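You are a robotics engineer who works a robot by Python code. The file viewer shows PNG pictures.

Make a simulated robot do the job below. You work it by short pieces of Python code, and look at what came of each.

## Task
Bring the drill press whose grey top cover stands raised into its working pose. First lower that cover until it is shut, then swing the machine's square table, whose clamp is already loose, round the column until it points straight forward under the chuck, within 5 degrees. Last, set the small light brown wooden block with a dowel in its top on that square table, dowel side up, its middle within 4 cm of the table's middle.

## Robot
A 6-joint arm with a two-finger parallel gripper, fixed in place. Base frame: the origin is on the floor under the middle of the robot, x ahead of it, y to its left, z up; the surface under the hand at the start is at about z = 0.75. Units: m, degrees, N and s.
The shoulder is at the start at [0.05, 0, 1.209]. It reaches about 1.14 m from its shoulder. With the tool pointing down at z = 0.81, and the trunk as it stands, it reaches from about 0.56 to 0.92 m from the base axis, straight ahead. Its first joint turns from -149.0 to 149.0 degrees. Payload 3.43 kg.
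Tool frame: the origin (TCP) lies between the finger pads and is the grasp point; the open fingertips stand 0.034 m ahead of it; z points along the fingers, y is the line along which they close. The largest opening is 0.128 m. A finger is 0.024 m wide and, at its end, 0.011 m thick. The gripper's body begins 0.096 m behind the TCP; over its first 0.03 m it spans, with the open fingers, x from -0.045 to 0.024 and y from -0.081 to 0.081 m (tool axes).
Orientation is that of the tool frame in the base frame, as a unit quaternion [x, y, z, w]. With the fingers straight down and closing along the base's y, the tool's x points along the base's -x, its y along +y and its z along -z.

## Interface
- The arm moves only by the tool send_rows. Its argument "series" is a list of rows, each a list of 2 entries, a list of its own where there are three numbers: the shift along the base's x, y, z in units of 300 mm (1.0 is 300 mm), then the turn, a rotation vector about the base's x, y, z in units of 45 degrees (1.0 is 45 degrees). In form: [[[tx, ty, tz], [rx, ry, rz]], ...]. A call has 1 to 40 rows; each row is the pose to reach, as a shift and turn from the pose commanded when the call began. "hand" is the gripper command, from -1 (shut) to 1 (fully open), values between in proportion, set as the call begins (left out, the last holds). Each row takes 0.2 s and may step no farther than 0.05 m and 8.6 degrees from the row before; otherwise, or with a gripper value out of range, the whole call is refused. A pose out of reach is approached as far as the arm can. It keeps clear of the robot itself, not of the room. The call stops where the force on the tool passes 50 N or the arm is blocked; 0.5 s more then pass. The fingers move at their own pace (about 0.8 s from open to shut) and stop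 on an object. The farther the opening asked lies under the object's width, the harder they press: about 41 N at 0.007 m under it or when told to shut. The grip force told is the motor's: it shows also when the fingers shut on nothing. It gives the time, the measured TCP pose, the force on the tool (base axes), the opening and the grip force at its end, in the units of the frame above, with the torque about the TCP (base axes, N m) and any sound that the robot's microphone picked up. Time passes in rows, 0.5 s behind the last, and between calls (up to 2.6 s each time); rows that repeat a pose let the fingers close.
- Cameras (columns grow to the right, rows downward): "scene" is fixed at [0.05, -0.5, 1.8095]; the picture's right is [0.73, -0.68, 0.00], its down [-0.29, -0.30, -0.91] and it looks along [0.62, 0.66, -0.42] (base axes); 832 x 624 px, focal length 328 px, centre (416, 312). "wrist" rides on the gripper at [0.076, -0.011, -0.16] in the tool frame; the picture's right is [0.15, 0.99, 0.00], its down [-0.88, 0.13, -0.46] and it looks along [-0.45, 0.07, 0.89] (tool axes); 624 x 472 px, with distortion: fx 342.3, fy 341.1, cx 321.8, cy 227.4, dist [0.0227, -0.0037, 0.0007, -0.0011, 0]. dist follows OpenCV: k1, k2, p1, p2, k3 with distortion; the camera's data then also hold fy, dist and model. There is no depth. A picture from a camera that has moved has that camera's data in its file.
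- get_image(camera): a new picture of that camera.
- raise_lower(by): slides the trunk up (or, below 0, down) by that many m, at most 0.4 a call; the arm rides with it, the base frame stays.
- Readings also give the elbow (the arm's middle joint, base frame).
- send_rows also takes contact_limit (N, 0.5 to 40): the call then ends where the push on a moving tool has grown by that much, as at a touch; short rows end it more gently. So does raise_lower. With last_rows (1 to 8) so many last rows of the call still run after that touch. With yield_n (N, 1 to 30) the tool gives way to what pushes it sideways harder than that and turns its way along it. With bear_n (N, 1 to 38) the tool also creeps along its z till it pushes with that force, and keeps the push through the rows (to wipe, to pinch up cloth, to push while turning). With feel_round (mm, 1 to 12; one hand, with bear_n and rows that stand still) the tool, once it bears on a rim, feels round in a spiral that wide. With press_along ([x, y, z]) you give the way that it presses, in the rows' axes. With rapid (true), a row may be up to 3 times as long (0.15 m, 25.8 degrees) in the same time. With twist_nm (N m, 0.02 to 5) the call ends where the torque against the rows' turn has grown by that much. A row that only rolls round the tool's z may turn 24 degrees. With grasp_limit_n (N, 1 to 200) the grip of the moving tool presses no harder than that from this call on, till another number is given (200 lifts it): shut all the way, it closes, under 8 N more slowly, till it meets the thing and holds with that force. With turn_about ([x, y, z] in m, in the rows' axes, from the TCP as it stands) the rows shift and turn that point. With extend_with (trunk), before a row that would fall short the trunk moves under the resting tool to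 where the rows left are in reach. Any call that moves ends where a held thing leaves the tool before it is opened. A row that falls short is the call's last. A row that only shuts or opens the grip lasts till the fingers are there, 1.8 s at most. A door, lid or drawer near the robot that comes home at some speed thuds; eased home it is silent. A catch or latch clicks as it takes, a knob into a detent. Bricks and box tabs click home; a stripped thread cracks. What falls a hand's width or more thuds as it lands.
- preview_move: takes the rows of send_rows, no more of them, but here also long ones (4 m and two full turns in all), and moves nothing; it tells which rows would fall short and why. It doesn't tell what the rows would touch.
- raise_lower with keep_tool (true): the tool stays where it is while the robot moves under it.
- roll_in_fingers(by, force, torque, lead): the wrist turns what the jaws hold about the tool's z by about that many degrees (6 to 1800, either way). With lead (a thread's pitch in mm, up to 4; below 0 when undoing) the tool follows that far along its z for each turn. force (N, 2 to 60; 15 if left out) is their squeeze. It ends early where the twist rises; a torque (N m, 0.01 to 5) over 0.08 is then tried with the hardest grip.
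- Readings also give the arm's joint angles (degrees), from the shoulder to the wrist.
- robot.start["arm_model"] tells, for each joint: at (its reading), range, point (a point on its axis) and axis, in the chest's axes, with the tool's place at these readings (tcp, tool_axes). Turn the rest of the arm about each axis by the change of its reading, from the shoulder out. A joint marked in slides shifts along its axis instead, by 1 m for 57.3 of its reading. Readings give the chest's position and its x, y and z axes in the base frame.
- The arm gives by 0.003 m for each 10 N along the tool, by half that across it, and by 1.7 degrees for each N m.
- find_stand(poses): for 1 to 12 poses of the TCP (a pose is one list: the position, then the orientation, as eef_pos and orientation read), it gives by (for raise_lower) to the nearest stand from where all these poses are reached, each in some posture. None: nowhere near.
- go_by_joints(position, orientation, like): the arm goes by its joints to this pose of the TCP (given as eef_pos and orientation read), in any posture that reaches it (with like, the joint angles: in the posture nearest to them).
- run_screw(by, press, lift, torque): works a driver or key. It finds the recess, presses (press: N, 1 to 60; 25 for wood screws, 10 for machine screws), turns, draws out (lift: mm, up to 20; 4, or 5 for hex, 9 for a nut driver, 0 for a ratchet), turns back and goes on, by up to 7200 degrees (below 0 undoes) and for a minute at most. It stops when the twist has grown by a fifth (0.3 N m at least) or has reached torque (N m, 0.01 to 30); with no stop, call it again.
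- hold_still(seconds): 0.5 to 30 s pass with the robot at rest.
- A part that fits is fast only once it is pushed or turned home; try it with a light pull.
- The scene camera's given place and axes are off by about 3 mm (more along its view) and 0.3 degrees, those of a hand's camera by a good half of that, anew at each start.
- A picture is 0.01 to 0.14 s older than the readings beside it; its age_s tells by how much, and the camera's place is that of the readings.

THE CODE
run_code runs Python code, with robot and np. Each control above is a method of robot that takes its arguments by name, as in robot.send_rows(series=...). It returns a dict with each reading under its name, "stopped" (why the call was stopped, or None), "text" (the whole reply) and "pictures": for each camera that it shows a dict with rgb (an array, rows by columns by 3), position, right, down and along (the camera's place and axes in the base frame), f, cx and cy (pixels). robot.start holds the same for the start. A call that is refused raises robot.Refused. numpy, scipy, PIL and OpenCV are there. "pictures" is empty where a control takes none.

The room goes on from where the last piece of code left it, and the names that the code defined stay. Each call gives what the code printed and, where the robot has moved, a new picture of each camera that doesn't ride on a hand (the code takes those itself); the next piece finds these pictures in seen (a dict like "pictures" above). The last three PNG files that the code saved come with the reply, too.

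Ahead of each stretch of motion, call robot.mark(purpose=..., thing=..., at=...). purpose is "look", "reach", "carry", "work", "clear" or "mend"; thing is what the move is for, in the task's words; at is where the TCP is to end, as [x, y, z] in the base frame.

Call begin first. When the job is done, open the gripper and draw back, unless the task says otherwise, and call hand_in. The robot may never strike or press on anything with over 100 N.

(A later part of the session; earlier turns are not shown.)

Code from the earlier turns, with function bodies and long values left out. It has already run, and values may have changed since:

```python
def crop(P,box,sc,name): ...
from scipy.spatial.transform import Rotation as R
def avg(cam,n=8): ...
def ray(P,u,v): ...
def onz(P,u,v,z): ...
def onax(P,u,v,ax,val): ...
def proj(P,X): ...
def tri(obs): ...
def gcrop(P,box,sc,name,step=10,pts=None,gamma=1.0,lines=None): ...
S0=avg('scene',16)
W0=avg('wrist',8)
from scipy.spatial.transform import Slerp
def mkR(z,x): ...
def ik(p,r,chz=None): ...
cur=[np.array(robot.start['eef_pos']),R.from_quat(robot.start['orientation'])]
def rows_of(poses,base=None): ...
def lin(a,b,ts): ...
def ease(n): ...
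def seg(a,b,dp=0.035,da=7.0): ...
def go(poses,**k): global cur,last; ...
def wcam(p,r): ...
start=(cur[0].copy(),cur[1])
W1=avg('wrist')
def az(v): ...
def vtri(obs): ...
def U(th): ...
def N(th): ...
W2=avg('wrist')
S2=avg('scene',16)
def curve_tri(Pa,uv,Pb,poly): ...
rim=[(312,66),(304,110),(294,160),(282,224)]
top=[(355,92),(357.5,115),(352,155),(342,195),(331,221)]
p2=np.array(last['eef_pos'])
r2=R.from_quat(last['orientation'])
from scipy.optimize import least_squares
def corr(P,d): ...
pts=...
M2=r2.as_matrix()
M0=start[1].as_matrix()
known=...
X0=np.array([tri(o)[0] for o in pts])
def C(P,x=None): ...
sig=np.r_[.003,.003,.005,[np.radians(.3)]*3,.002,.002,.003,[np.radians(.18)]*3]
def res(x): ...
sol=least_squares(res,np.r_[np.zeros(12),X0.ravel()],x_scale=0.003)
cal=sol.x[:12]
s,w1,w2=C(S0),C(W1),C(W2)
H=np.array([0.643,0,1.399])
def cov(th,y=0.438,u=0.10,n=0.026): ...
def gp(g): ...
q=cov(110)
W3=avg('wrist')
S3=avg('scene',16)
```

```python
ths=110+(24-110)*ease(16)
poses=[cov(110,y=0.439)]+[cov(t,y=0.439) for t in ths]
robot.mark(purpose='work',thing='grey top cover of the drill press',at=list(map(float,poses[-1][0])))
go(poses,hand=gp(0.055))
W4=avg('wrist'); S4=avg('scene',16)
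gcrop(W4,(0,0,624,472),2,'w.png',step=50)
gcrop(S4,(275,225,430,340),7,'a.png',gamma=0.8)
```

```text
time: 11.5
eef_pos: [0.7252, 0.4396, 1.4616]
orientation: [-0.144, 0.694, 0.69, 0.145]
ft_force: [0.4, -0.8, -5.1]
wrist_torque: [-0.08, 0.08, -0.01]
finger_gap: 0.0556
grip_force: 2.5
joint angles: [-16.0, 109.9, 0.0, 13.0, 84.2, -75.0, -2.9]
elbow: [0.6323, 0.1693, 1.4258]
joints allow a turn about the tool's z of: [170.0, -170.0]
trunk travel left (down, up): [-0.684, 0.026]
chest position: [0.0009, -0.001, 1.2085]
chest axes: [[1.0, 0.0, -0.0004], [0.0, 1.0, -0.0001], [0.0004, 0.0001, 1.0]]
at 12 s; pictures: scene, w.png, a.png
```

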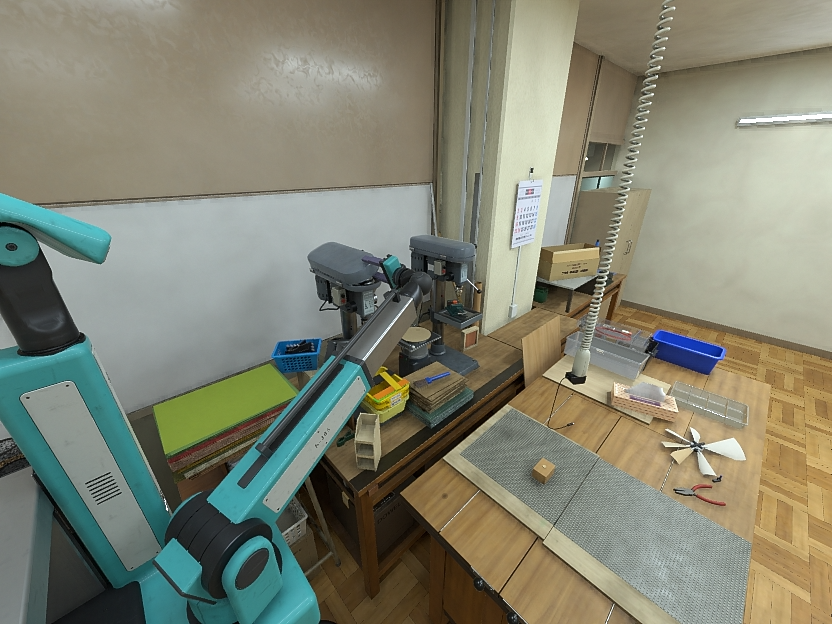

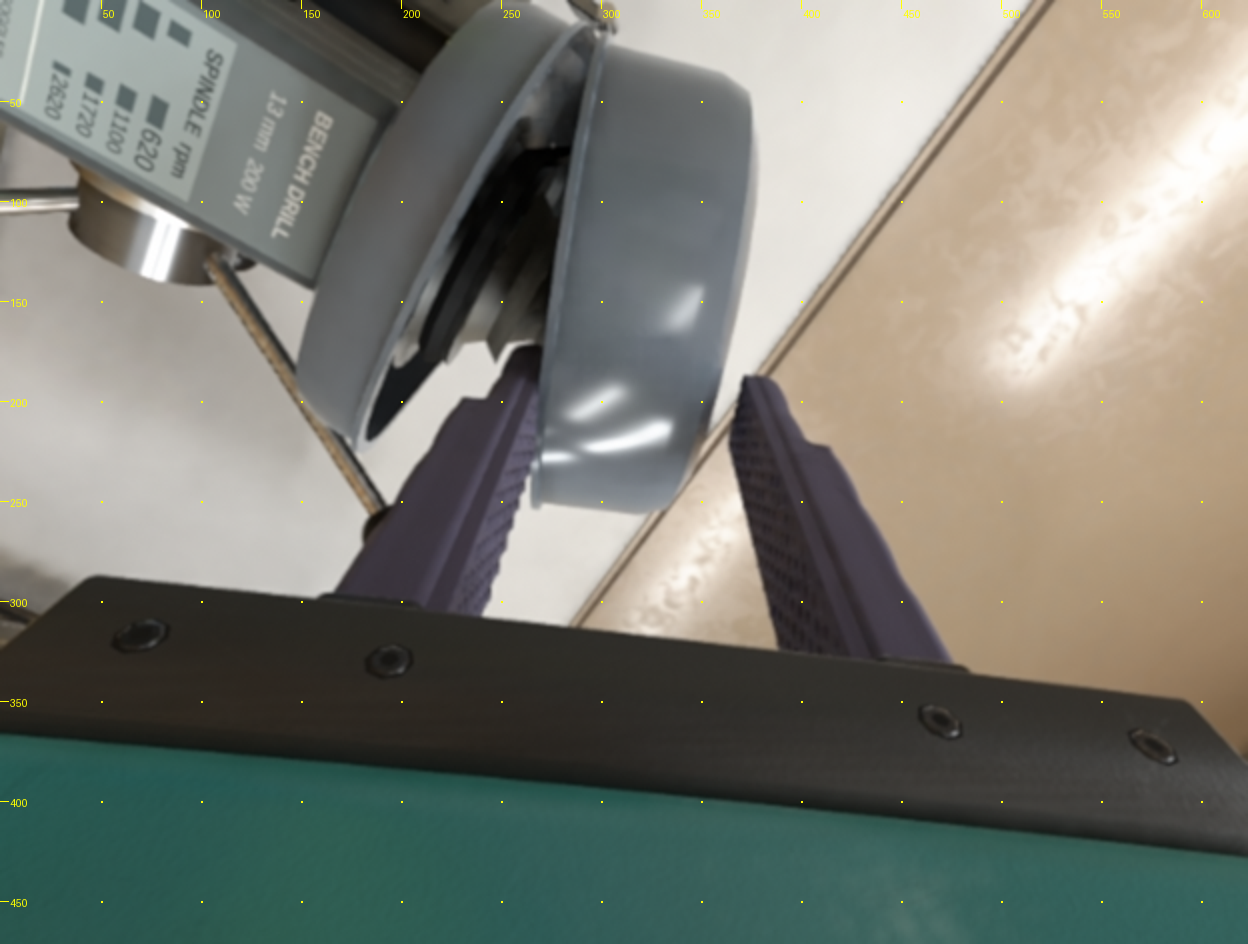

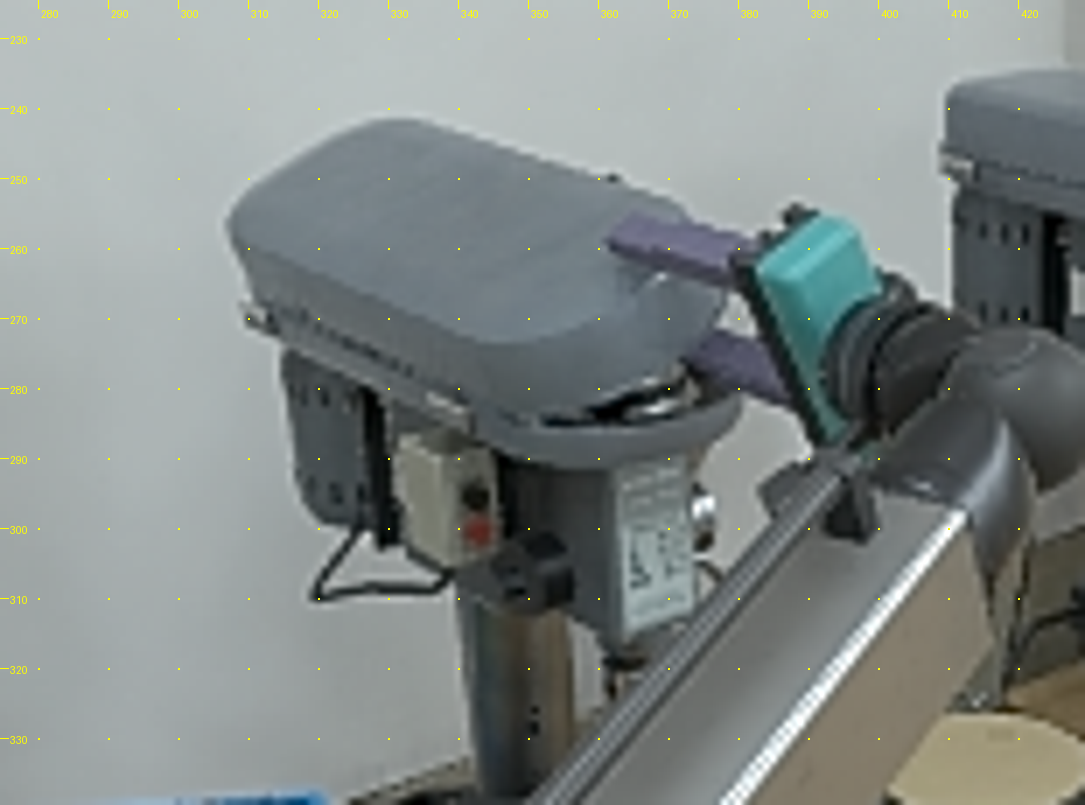

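```python
Y=np.array([0,1.,0]);Z=np.array([0,0,1.]);X=np.array([1.,0,0])
def apex(A,th,ph,g):
    f=np.radians(ph); z=np.cos(f)*Y-np.sin(f)*N(th); up=np.sin(f)*Y+np.cos(f)*N(th)
    return (np.array(A)-0.034*z+g/2*up,mkR(z,-U(th)))
g=0.082
A0=cur[0]+0.034*Y-g/2*N(24); A1=np.array([0.742,0.466,1.417]);print(A0)
w4=C(W4)
print('rim z',[onax(w4,*uv,1,0.45) for uv in [(228,115),(210,150),(196,185)]])
poses=[apex(A0+(A1-A0)*t+Y*(-0.003*np.sin(np.pi*t**0.5)),24+(14-24)*t,30*t,g) for t in ease(9)]
print(ik(*poses[-1]))
robot.mark(purpose='work',thing='grey top cover of the drill press',at=list(map(float,poses[-1][0])))
go(poses,hand=gp(g))
W5=avg('wrist'); S5=avg('scene',16)
gcrop(W5,(0,0,624,472),2,'w.png',step=50)
gcrop(S5,(275,225,430,340),7,'a.png',gamma=0.8)
gcrop(W5,(170,90,340,260),6,'b.png',step=10,gamma=0.7)
```

```text
[0.7405 0.473  1.426 ]
rim z [array([0.7024, 0.45  , 1.3967]), array([0.7224, 0.45  , 1.3962]), array([0.7433, 0.45  , 1.3975])]
[-20.686 118.631   0.791  50.768 -82.219  22.906]
time: 13.6
eef_pos: [0.7304, 0.4547, 1.4668]
orientation: [-0.062, 0.86, 0.494, 0.108]
ft_force: [1.1, -3.9, -4.4]
wrist_torque: [-0.07, -0.03, 0.0]
finger_gap: 0.0829
grip_force: 2.8
joint angles: [-20.5, 118.6, 0.0, 15.4, 50.5, -82.2, 22.6]
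elbow: [0.6174, 0.2137, 1.5376]
joints allow a turn about the tool's z of: [150.0, -190.0]
trunk travel left (down, up): [-0.684, 0.026]
chest position: [0.0008, -0.0011, 1.2085]
chest axes: [[1.0, 0.0, -0.0003], [0.0, 1.0, 0.0], [0.0003, 0.0, 1.0]]
at 14 s; pictures: scene, w.png, a.png, b.png
```

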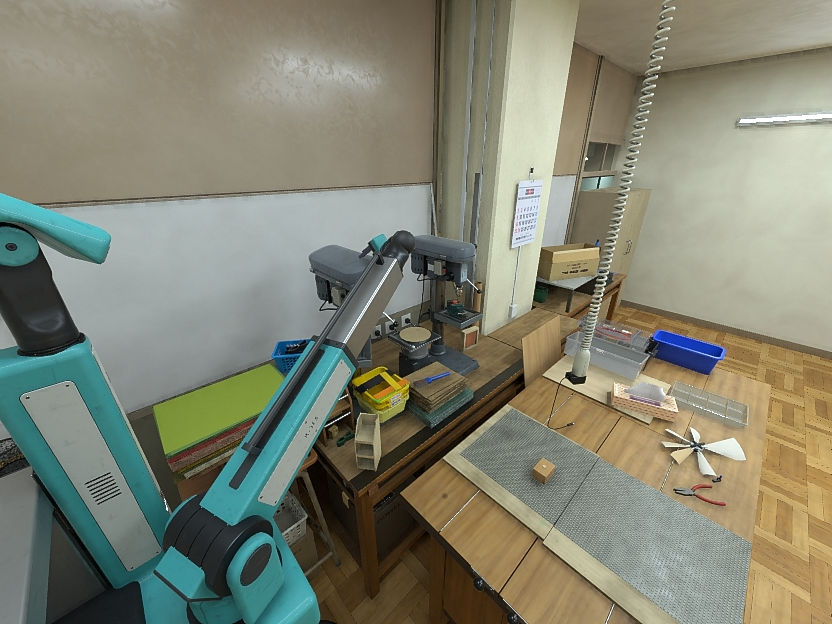

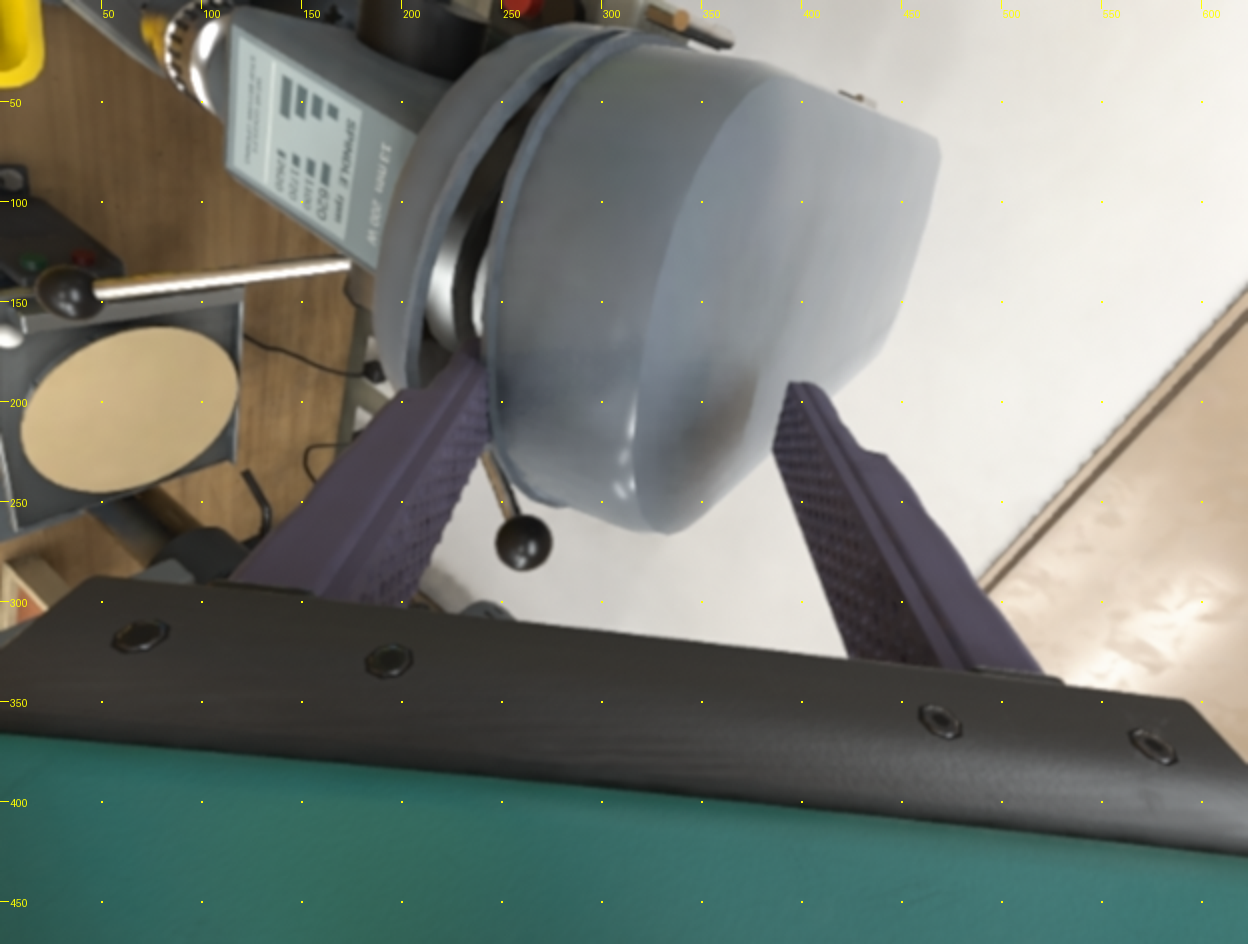

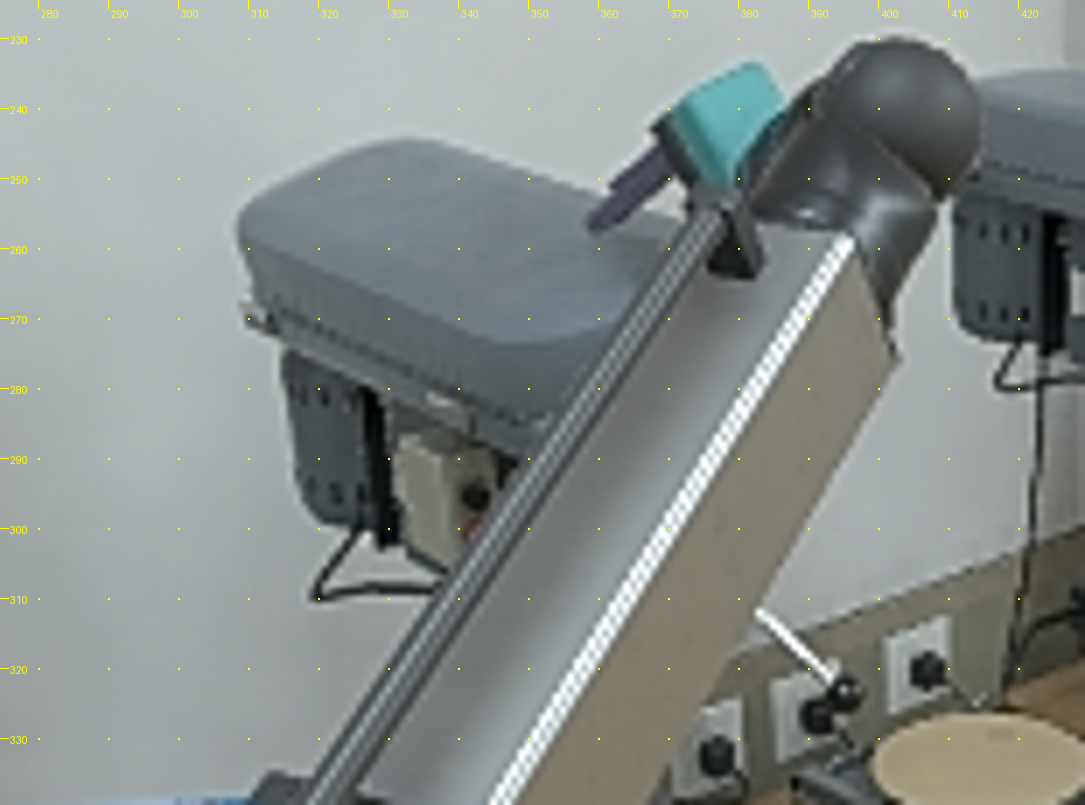

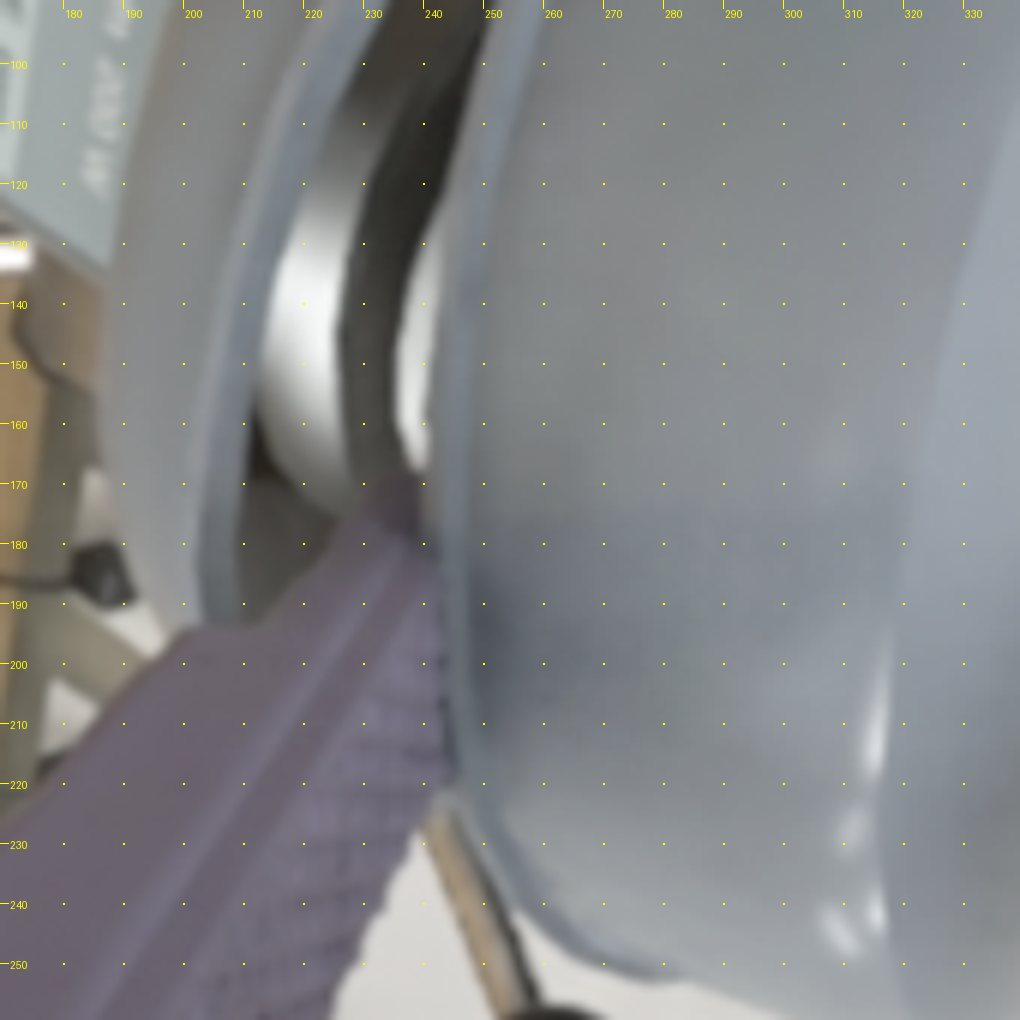

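```python
w5=C(W5);p5=np.array(last['eef_pos']);M5=R.from_quat(last['orientation']).as_matrix()
print('ball',tri([(w5,260.5,270),(w1,281.3,269.5),(s,386,268)]),tri([(w5,33.5,145),(w1,297.5,101.5),(s,395,323.3)]))
for uv in [(202.5,190),(202,175),(205.5,150),(213,120),(221,100)]: print('tray',onz(w5,*uv,1.3965))
up=-M5[:,1] if M5[2,1]<0 else M5[:,1]
Ap=p5+0.034*M5[:,2]-0.0415*up;print(Ap,proj(w5,np.array([Ap+0.011*M5[:,0],Ap-0.011*M5[:,0]])))
for uv in [(242.5,182),(243.5,200),(246,220)]:
    o,d=ray(w5,*uv);Q=o+d*((Ap-o)@up)/(d@up);print('pad',Q,M5.T@(Q-p5))
# finger outer profile on its side plane
for uv in [(232,170),(225,178),(211,193),(200,194),(185,210),(150,250),(113,290)]:
    o,d=ray(w5,*uv);Q=o+d*((p5+0.012*M5[:,0]-o)@M5[:,0])/(d@M5[:,0]);print('prof',Q,M5.T@(Q-Ap))
```

```text
ball (array([0.8418, 0.5115, 1.4168]), [array([1.3, 1.3]), array([ 0.5, -0.1]), array([0.1, 0.3])]) (array([0.8387, 0.4599, 1.1864]), [array([1.4, 1.2]), array([1.4, 1.3]), array([0.5, 0.5])])
tray [0.7498 0.4445 1.3965]
tray [0.739  0.4419 1.3965]
tray [0.7232 0.4409 1.3965]
tray [0.7064 0.4421 1.3965]
tray [0.6961 0.4449 1.3965]
[0.7435 0.4632 1.4155] [[251.9559 172.7289]
 [250.0837 206.8684]]
pad [0.7253 0.4393 1.4252] [ 0.0152 -0.0415  0.0063]
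pad [0.7376 0.4435 1.4258] [ 0.0032 -0.0415  0.0113]
pad [0.7557 0.4528 1.4248] [-0.0142 -0.0415  0.022 ]
prof [0.7338 0.4551 1.4049] [ 0.012  -0.0109 -0.003 ]
prof [0.7322 0.4427 1.4114] [ 0.012  -0.0113 -0.0171]
prof [0.7296 0.4229 1.4214] [ 0.012  -0.0124 -0.0394]
prof [0.7302 0.4183 1.4192] [ 0.012  -0.0166 -0.0422]
prof [0.728  0.4022 1.4278] [ 0.012  -0.0171 -0.0606]
prof [0.7239 0.374  1.4437] [ 0.012  -0.0171 -0.0932]
prof [0.7213 0.3551 1.4538] [ 0.012  -0.0176 -0.1149]
at 14 s; pictures: none, as the robot has not moved
```

```python
Wa=np.array([0.741,0.4492,1.4085]);Wb=np.array([0.741,0.4425,1.397]);Wc=np.array([0.741,0.431,1.392])
poses=[apex(A1+(Wa-A1)*t,14+(2-14)*t,30+8*t,g) for t in (0.15,0.4,0.65,0.85,1.0)]
poses+=[apex(Wa+(Wb-Wa)*t,2,38,g) for t in (0.22,0.43,0.62,0.81,1.0)]
poses+=[apex(Wb+(Wc-Wb)*t,2,38,g) for t in (0.25,0.6,1.0)]
print(ik(*poses[-1]))
robot.mark(purpose='work',thing='grey top cover of the drill press',at=list(map(float,poses[-1][0])))
go(poses)
W6=avg('wrist'); S6=avg('scene',16)
gcrop(W6,(0,0,624,472),2,'w.png',step=50)
gcrop(S6,(275,225,430,340),7,'a.png',gamma=0.8)
gcrop(W6,(190,90,360,260),6,'b.png',step=10,gamma=0.7)
```

```text
[-19.102 118.215   0.821  47.592 -92.623  31.838]
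time: 16.5
eef_pos: [0.7401, 0.4304, 1.4437]
orientation: [-0.007, 0.899, 0.439, 0.013]
ft_force: [-0.4, -1.1, 0.0]
wrist_torque: [-0.01, 0.02, -0.02]
finger_gap: 0.0826
grip_force: 0.0
joint angles: [-19.1, 118.1, 0.0, 17.3, 47.7, -92.7, 31.9]
elbow: [0.6502, 0.2111, 1.5487]
joints allow a turn about the tool's z of: [140.0, -200.0]
trunk travel left (down, up): [-0.684, 0.026]
chest position: [0.0003, -0.0011, 1.2085]
chest axes: [[1.0, 0.0, 0.0002], [0.0, 1.0, 0.0], [-0.0002, 0.0, 1.0]]
heard: click
at 16 s; pictures: scene, w.png, a.png, b.png
```

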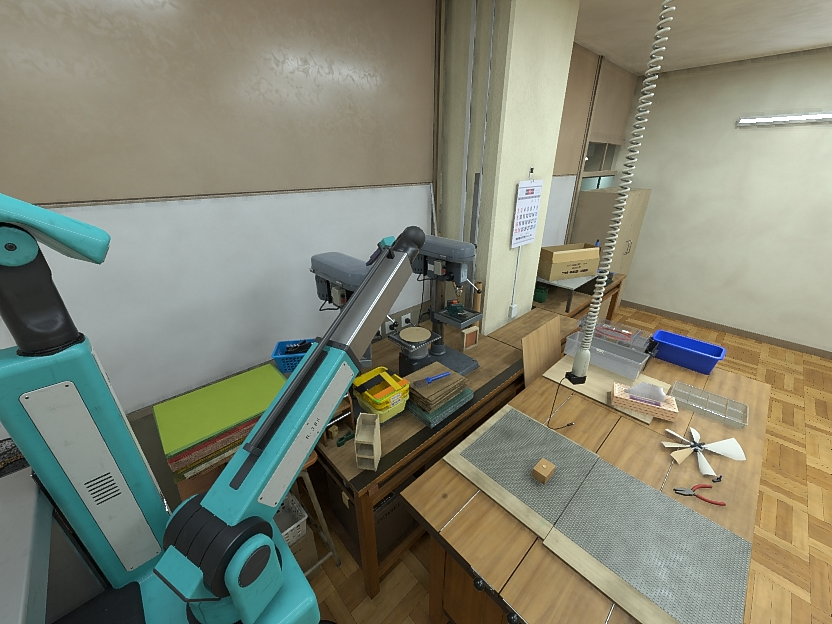

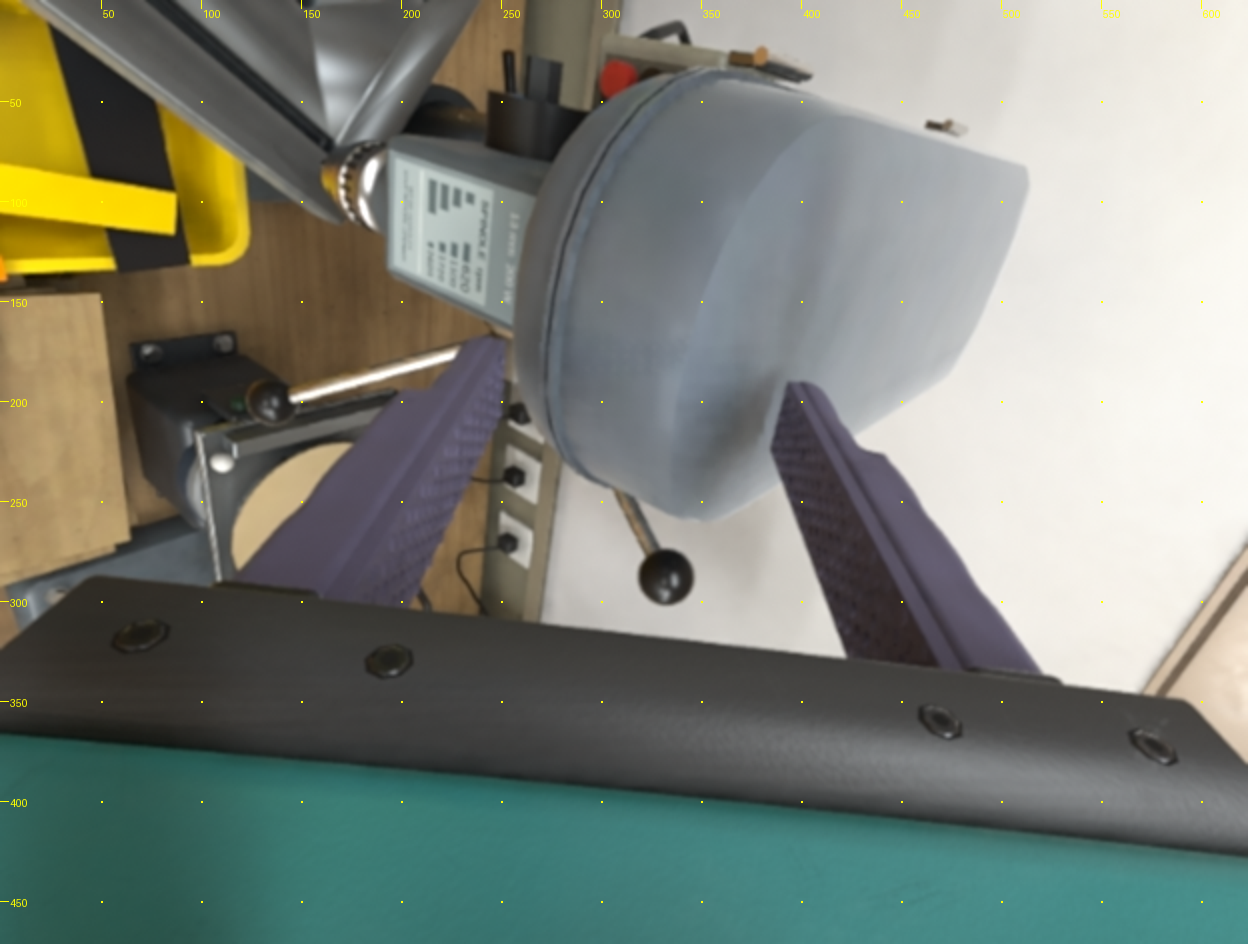

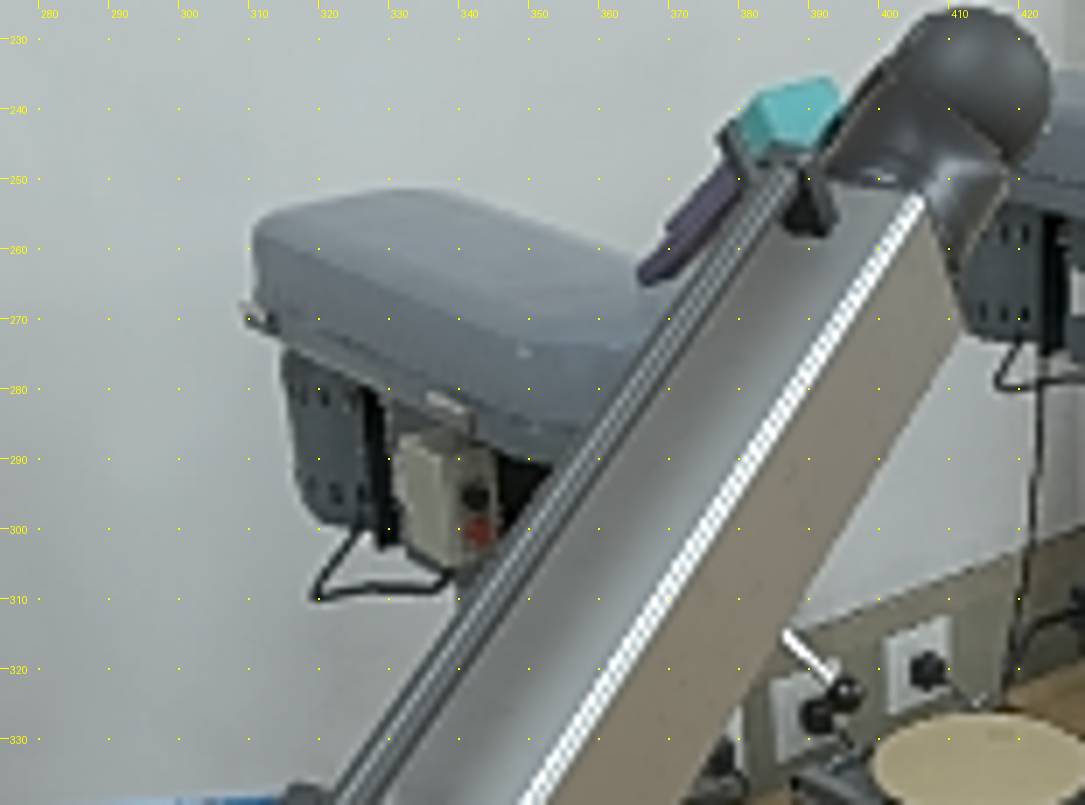

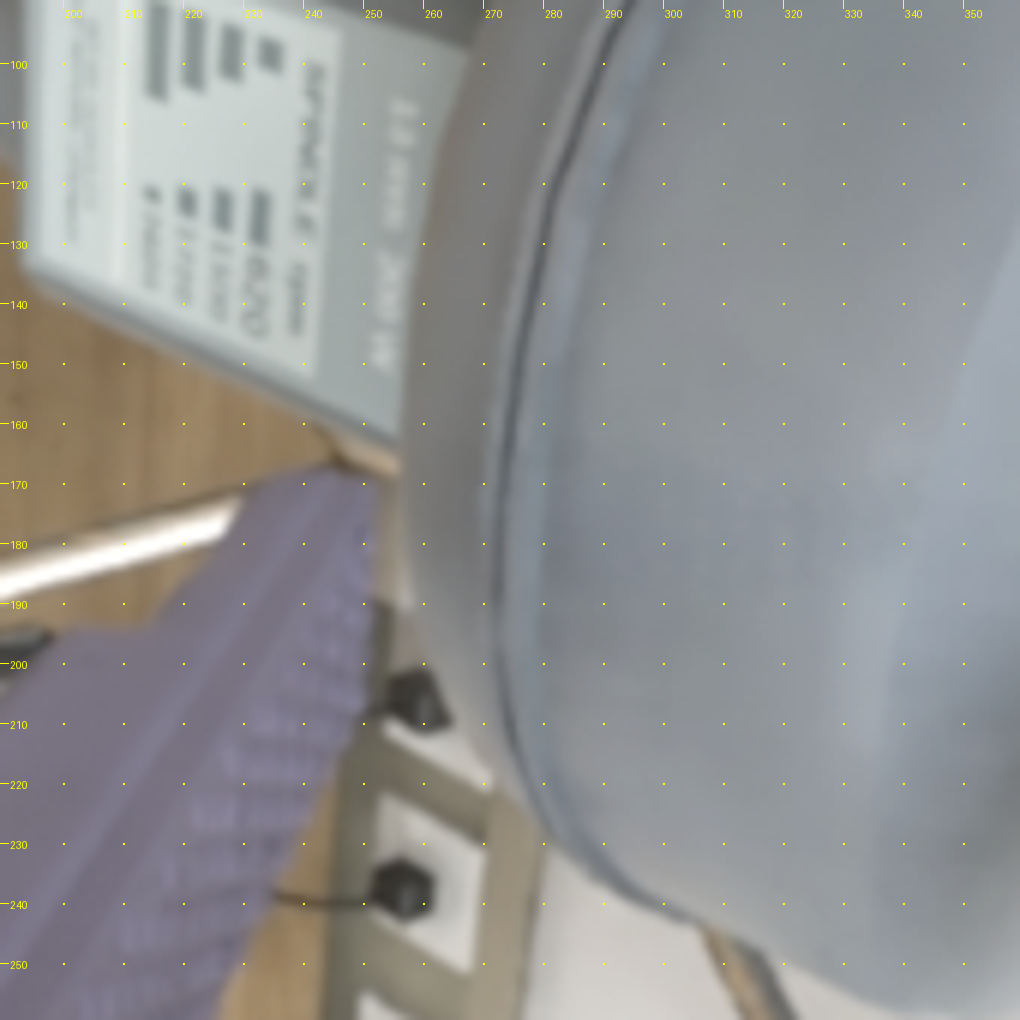

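```python
pts=[[(S0,459.5,454),(W0,355,118)],[(S0,442.3,457.7),(W0,387,76)],[(S0,545.3,476.5),(W0,136.5,171)],[(S0,532.7,468.3),(W0,173,176.3)],
[(S0,386,268),(W1,281.3,269.5),(W5,260.7,270),(W6,332,287)],[(S0,395,323.3),(W1,297.5,101.5),(W5,33.5,145),(W6,133.5,199.5)],[(S0,362,271),(W1,354,302),(W2,207.5,44.5)],[(S0,366.3,329.5),(W1,391,116)],
[(S0,371,359.7),(W1,451.5,16.5)],[(S0,322.7,363),(W1,592,70)],[(S0,369.5,337.8),(W1,376.5,78.5)],[(S0,327.5,340.5),(W1,476.5,111.5)],[(S0,323.7,369),(W1,597,43)],
[(S0,372.5,311.5),(W1,357,174),(W5,113,80),(W6,194.5,132)],[(S0,363.7,315),(W1,394,179.5),(W5,115.5,11),(W6,194.5,74)],[(S0,319.5,309.7),(W1,460,193),(W6,338,10)],[(W1,356.3,292.5),(W2,213.3,29)],[(S0,343,300.5),(W6,308,38.5)]]
X0=np.array([tri(o)[0] for o in pts])
sol=least_squares(res,np.r_[np.zeros(12),X0.ravel()],x_scale=0.003,loss='soft_l1',f_scale=1.5)
cal=sol.x[:12];print(cal/sig,sol.cost,len(sol.fun)-len(sol.x));XX=sol.x[12:].reshape(-1,3);print(XX)
s,w1,w2,w5,w6=C(S0),C(W1),C(W2),C(W5),C(W6)
print('col',vtri([(s,340.7,320,-1),(s,356.3,320,1),(w1,393.5,100,1),(w1,428.5,120,-1),(w1,421,160,-1)]))
print('chuck',vtri([(s,360.7,323,-1),(s,370.6,323,1),(w1,370.5,147,1),(w1,401.5,150,-1)]))
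FR,FL,BR,BL=XX[8:12];print(az(FR-FL),az(BR-BL),az(BR-FR)-90,az(BL-FL)-90,XX[8:12].mean(0))
print('right edge in W6',[onz(w6,*uv,1.111) for uv in [(22,0),(90,51),(150,98)]])
print('hinges',onz(w6,380,27,1.399),onz(w6,472,62,1.399))
```

```text
[ 0.1052  0.1679  1.0185  0.1742  0.5631  0.8188 -0.1854 -1.6506  0.5224
 -0.6642  1.6305  0.212 ] 19.444660459676633 50
[[ 0.8257  0.0744  0.7534]
 [ 0.7639  0.1078  0.754 ]
 [ 0.9359 -0.2228  0.7997]
 [ 0.9378 -0.1741  0.7963]
 [ 0.8399  0.511   1.4172]
 [ 0.8393  0.4616  1.1859]
 [ 0.7209  0.5044  1.4333]
 [ 0.7256  0.5124  1.1784]
 [ 0.6618  0.3993  1.1162]
 [ 0.5163  0.5077  1.113 ]
 [ 0.767   0.5525  1.1115]
 [ 0.6222  0.6577  1.1125]
 [ 0.5174  0.5087  1.0833]
 [ 0.7449  0.4797  1.2656]
 [ 0.6982  0.48    1.2657]
 [ 0.6208  0.6919  1.2429]
 [ 0.7242  0.5167  1.4219]
 [ 0.6569  0.5558  1.3163]]
col (array([0.7234, 0.6404, 0.0325]), array([-0.0006,  0.0008, -0.0008,  0.0011, -0.0004]))
chuck (array([0.7221, 0.5072, 0.02  ]), array([ 0.0003, -0.0003,  0.0003, -0.0003]))
-36.68123781830495 -35.992607671667095 -34.45172956592234 -35.207214319565686 [0.6418 0.5293 1.1133]
right edge in W6 [array([0.6723, 0.4225, 1.111 ]), array([0.7066, 0.4693, 1.111 ]), array([0.7513, 0.5271, 1.111 ])]
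hinges [0.6426 0.5277 1.399 ] [0.6479 0.7496 1.399 ]
at 16 s; pictures: none, as the robot has not moved
```

```python
from math import comb
def bez(cp,t):
    n=len(cp)-1; return sum(comb(n,i)*t**i*(1-t)**(n-i)*np.array(c,float) for i,c in enumerate(cp))
def curve(cp,r0,r1,dp=0.04,da=7.0,rot=(0,1)):
    ts=np.linspace(0,1,400);Pp=np.array([bez(cp,t) for t in ts]);L=np.r_[0,np.cumsum(np.linalg.norm(np.diff(Pp,axis=0),axis=1))];L/=L[-1]
    sl=Slerp([0,1],R.concatenate([r0,r1]))
    for n in range(2,60):
        out=[]
        for e in ease(n):
            f=np.clip((e-rot[0])/(rot[1]-rot[0]),0,1); f=0.5*f+0.5*f*f*(3-2*f)
            out.append((np.array([np.interp(e,L,Pp[:,k]) for k in range(3)]),sl(f)))
        al=[(Pp[0],r0)]+out
        if max(np.linalg.norm(a[0]-b[0]) for a,b in zip(al,al[1:]))<=dp and max(np.degrees((a[1]*b[1].inv()).magnitude()) for a,b in zip(al,al[1:]))<=da: return out
COL=np.array([0.7234,0.6404,0]);ta=np.radians(-36.0)
tt=np.array([np.cos(ta),np.sin(ta),0]);aa=np.array([-np.sin(ta),np.cos(ta),0])
G=(FR+FL)/2+0.03*tt+0.002*aa;G[2]=1.098
zz=np.array([np.sin(np.radians(9)),np.cos(np.radians(9)),0]);RG=mkR(zz,-X)
poses=curve([cur[0],cur[0]+[-0.01,-0.10,0.0],[0.65,0.36,1.25],G-0.10*zz,G-0.10*zz,G],cur[1],RG,rot=(0.05,0.85))
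for q in poses: print(q[0],ik(*q))
pv=robot.preview_move(series=rows_of(poses))['text'];print(pv)
```

```text
[0.7377 0.4189 1.4442] [-18.342 118.315   0.816  47.933 -93.186  31.461]
[0.7326 0.4003 1.4365] [-16.965 118.109   0.802  48.861 -93.645  30.578]
[0.7218 0.3814 1.4148] [-15.33  116.858   0.772  51.134 -92.507  29.047]
[0.7075 0.3682 1.3823] [-13.956 114.507   0.733  54.361 -89.821  26.924]
[0.6931 0.3605 1.348 ] [-12.923 111.493   0.694  58.198 -86.373  24.309]
[0.6791 0.3556 1.313 ] [-12.12  107.863   0.657  62.665 -82.589  20.981]
[0.6653 0.3524 1.2778] [-11.54  103.643   0.623  67.732 -78.821  16.793]
[0.6518 0.3505 1.2424] [-11.205  98.897   0.594  73.313 -75.401  11.705]
[0.6387 0.3498 1.2067] [-11.144  93.749   0.57   79.216 -72.612   5.837]
[0.626  0.3509 1.171 ] [-11.41   88.397   0.553  85.112 -70.588  -0.509]
[0.6142 0.3561 1.1353] [-12.211  83.125   0.543  90.584 -69.113  -6.874]
[0.6073 0.3763 1.1054] [-14.542  79.104   0.545  94.708 -66.907 -11.859]
[0.6098 0.4062 1.0986] [-17.51   78.62    0.557  95.621 -64.051 -12.676]
[0.6129 0.4268 1.098 ] [-19.444  78.754   0.567  96.03  -62.15  -12.742]
[0.6145 0.4375 1.098 ] [-20.411  78.854   0.572  96.219 -61.197 -12.744]
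every row is in reach
at 16 s; pictures: scene
```

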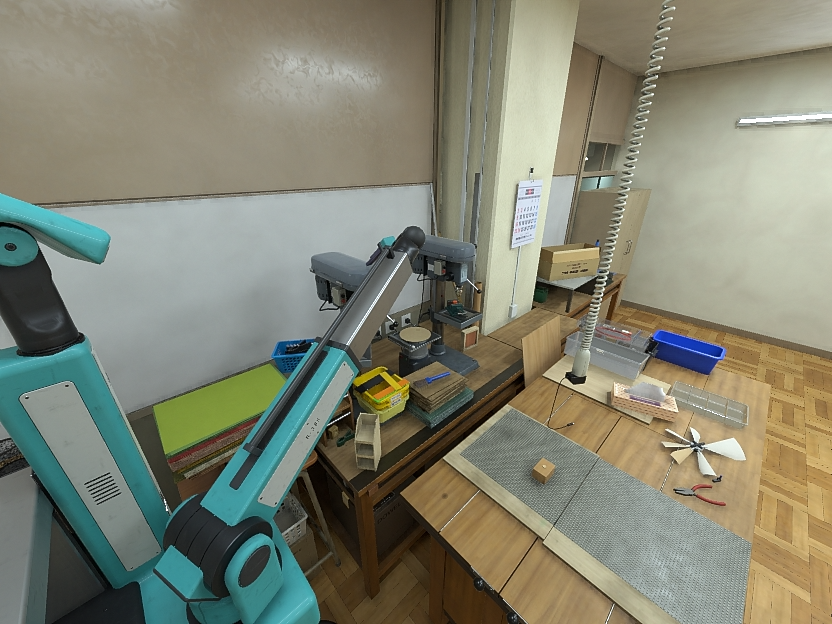

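```python
poses=curve([cur[0],cur[0]+[-0.01,-0.16,0.015],[0.65,0.345,1.26],G-0.10*zz,G-0.11*zz,G],cur[1],RG,rot=(0.05,0.85))
for q in poses:
    M=q[1].as_matrix();print(q[0],q[0]+M@[0,0.052,0.034],q[0]+M@[-0.012,-0.045,0.034],ik(*q)[2])
robot.mark(purpose='reach',thing="drill press's square table",at=list(map(float,G)))
go(poses)
W7=avg('wrist'); S7=avg('scene',16)
gcrop(W7,(0,0,624,472),2,'w.png',step=50)
gcrop(S7,(265,235,445,415),6,'a.png',gamma=0.8)
```

```text
[0.7383 0.419  1.4458] [0.7376 0.4778 1.4659] [0.7523 0.4181 1.3899] 0.817
[0.7358 0.3992 1.4447] [0.7352 0.458  1.465 ] [0.7498 0.3986 1.3887] 0.809
[0.729  0.3723 1.4352] [0.7287 0.4304 1.4573] [0.743  0.3734 1.3792] 0.787
[0.7158 0.3484 1.4092] [0.7162 0.4052 1.4344] [0.73   0.3522 1.3534] 0.75
[0.7013 0.3364 1.3762] [0.7023 0.3915 1.405 ] [0.7156 0.3437 1.3208] 0.711
[0.6869 0.3313 1.3413] [0.6888 0.384  1.3741] [0.7015 0.3423 1.2866] 0.673
[0.673  0.3298 1.3059] [0.6756 0.3798 1.3427] [0.6879 0.3448 1.2522] 0.638
[0.6595 0.3304 1.2703] [0.6628 0.3773 1.3109] [0.6748 0.3494 1.218 ] 0.607
[0.6464 0.3326 1.2345] [0.6504 0.3762 1.2786] [0.6622 0.3552 1.1839] 0.581
[0.6338 0.3361 1.1988] [0.6382 0.3764 1.2458] [0.65   0.362  1.1499] 0.56
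[0.6217 0.3416 1.1631] [0.6266 0.3789 1.2125] [0.6383 0.3702 1.1159] 0.546
[0.6111 0.3519 1.1281] [0.6163 0.3867 1.1793] [0.6281 0.3827 1.0824] 0.54
[0.6067 0.3784 1.1028] [0.6121 0.412  1.1548] [0.6239 0.4101 1.0578] 0.546
[0.6099 0.4073 1.0984] [0.6152 0.4409 1.1504] [0.6271 0.4391 1.0534] 0.558
[0.6129 0.4271 1.098 ] [0.6182 0.4607 1.15  ] [0.6301 0.4588 1.053 ] 0.567
[0.6145 0.4375 1.098 ] [0.6198 0.4711 1.15  ] [0.6317 0.4692 1.053 ] 0.572
time: 20.1
eef_pos: [0.615, 0.4394, 1.0976]
orientation: [0.056, 0.706, 0.704, 0.054]
ft_force: [-0.6, -0.3, -0.6]
wrist_torque: [0.03, -0.01, -0.05]
finger_gap: 0.0826
grip_force: 0.0
joint angles: [-20.4, 78.8, 0.0, 3.1, 96.1, -61.1, -12.5]
elbow: [0.4854, 0.1607, 1.1189]
joints allow a turn about the tool's z of: [180.0, -160.0]
trunk travel left (down, up): [-0.684, 0.026]
chest position: [0.0003, -0.0011, 1.2085]
chest axes: [[1.0, 0.0, 0.0001], [0.0, 1.0, 0.0], [-0.0001, 0.0, 1.0]]
at 20 s; pictures: scene, w.png, a.png
```

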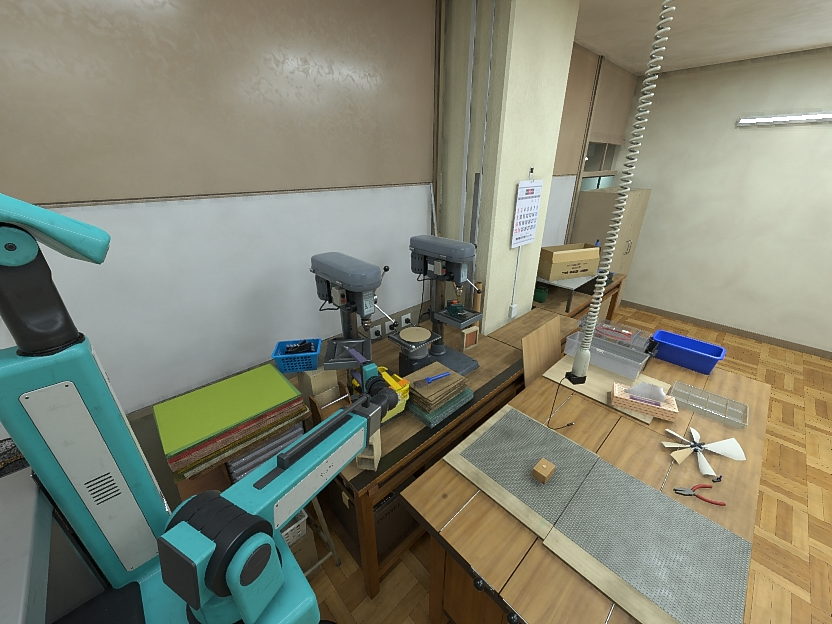

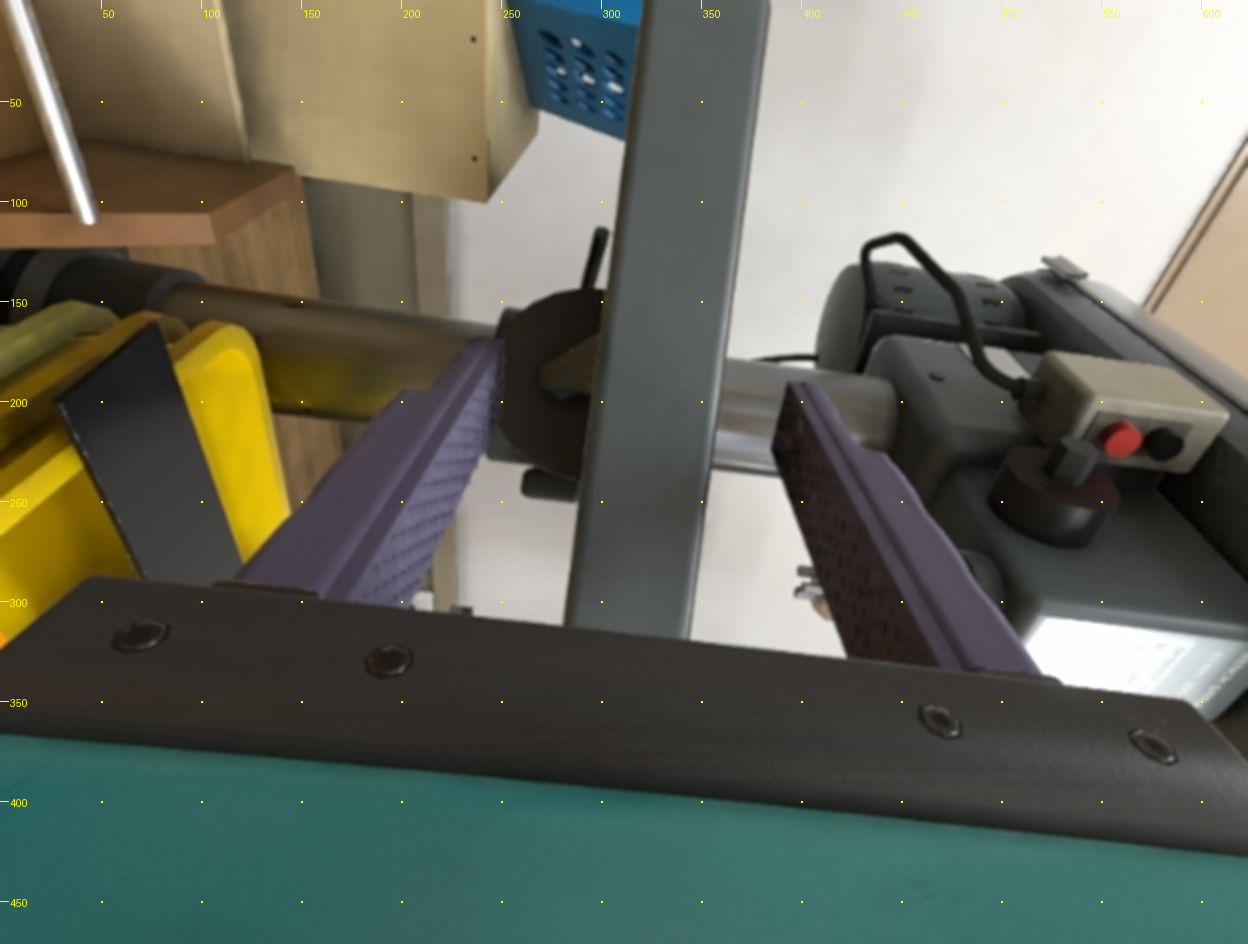

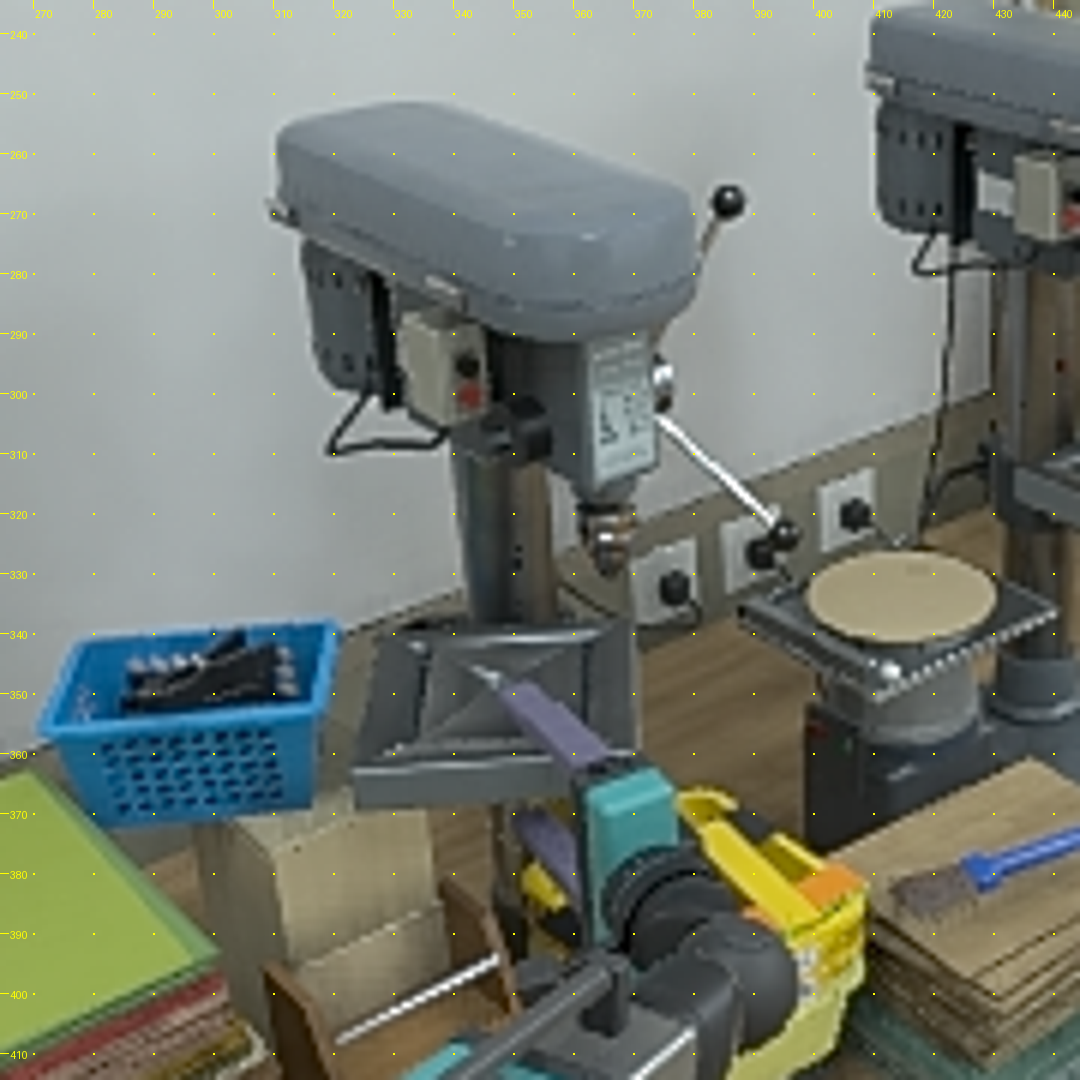

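```python
w7=C(W7)
Fm=(FR+FL)/2
for uv in [(309,100),(372,100),(295,200),(358.5,200),(283,300),(346,300)]:
    o,d=ray(w7,*uv);print(o+d*((Fm-o)@aa)/(d@aa))
print('col',vtri([(s,340.7,320,-1),(s,356.3,320,1),(w1,393.5,100,1),(w1,428.5,120,-1),(w1,421,160,-1),(w7,380,179.5,-1),(w7,370,235,1),(w7,180,153,-1),(w7,170,209,1)]))
print('chuck',tri([(s,366.3,329.5),(w1,391,116),(w7,399,292)]))
print('red',tri([(s,343,300.5),(w6,308,38.5),(w7,560,218)]))
print('yellow',tri([(s,353,379.5),(w7,122,162)]))
```

```text
[0.5633 0.4722 1.0848]
[0.5594 0.4751 1.1162]
[0.6041 0.4425 1.0842]
[0.6007 0.445  1.1159]
[0.6449 0.4129 1.0847]
[0.642  0.415  1.1161]
col (array([0.7233, 0.6398, 0.0326]), array([-0.0008,  0.0004, -0.0009,  0.0012, -0.0003, -0.001 ,  0.0005,
        0.0008, -0.    ]))
chuck (array([0.7237, 0.5068, 1.1815]), [array([0.3, 0.2]), array([0. , 1.3]), array([-0.5, -0.6])])
red (array([0.6564, 0.554 , 1.3172]), [array([-0. , -0.2]), array([-0.5, -0.8]), array([-0.6,  0.4])])
yellow (array([0.6673, 0.5623, 0.9325]), [array([-0.6,  0.1]), array([-0. ,  3.1])])
at 20 s; pictures: none, as the robot has not moved
```

```python
G2=G+[0,0,0.0025]
robot.mark(purpose='reach',thing="drill press's square table",at=list(map(float,G2)))
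go([(G2,RG)]*4,hand=-1,grasp_limit_n=22)
```

```text
time: 21.5
eef_pos: [0.6157, 0.4385, 1.0999]
orientation: [0.056, 0.706, 0.704, 0.054]
ft_force: [-0.9, -0.2, 0.1]
mean force: [0.07, 0.17, 0.04]
wrist_torque: [-0.03, 0.01, 0.0]
finger_gap: 0.0572
grip_force: 0.0
joint angles: [-20.4, 79.1, 0.0, 3.0, 95.9, -61.2, -12.2]
elbow: [0.4829, 0.1628, 1.1222]
joints allow a turn about the tool's z of: [180.0, -160.0]
trunk travel left (down, up): [-0.684, 0.026]
chest position: [0.0004, -0.0011, 1.2085]
chest axes: [[1.0, 0.0, 0.0001], [0.0, 1.0, 0.0], [-0.0001, 0.0, 1.0]]
at 22 s; pictures: scene
```

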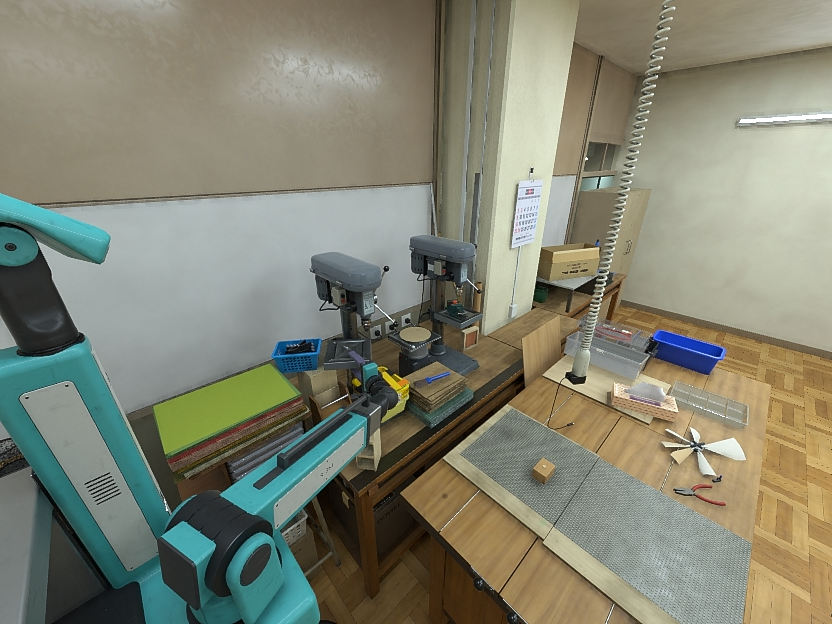

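```python
r=robot.get_image(camera='wrist');print({k:v for k,v in r.items() if k!='pictures'})
gcrop(r['pictures']['wrist'],(0,0,624,472),2,'w.png',step=50)
def swing(a):
    Rz=R.from_euler('z',a,degrees=True);return (COL+Rz.apply(G2-COL),Rz*RG)
print(swing(36)[0],ik(*swing(36)))
```

```text
{'stopped': None, 'text': 'taken', 'taken': ''}
[0.7546 0.4122 1.1005] [ -13.385   82.662    0.846   88.228 -103.501   -7.548]
at 22 s; pictures: w.png
```

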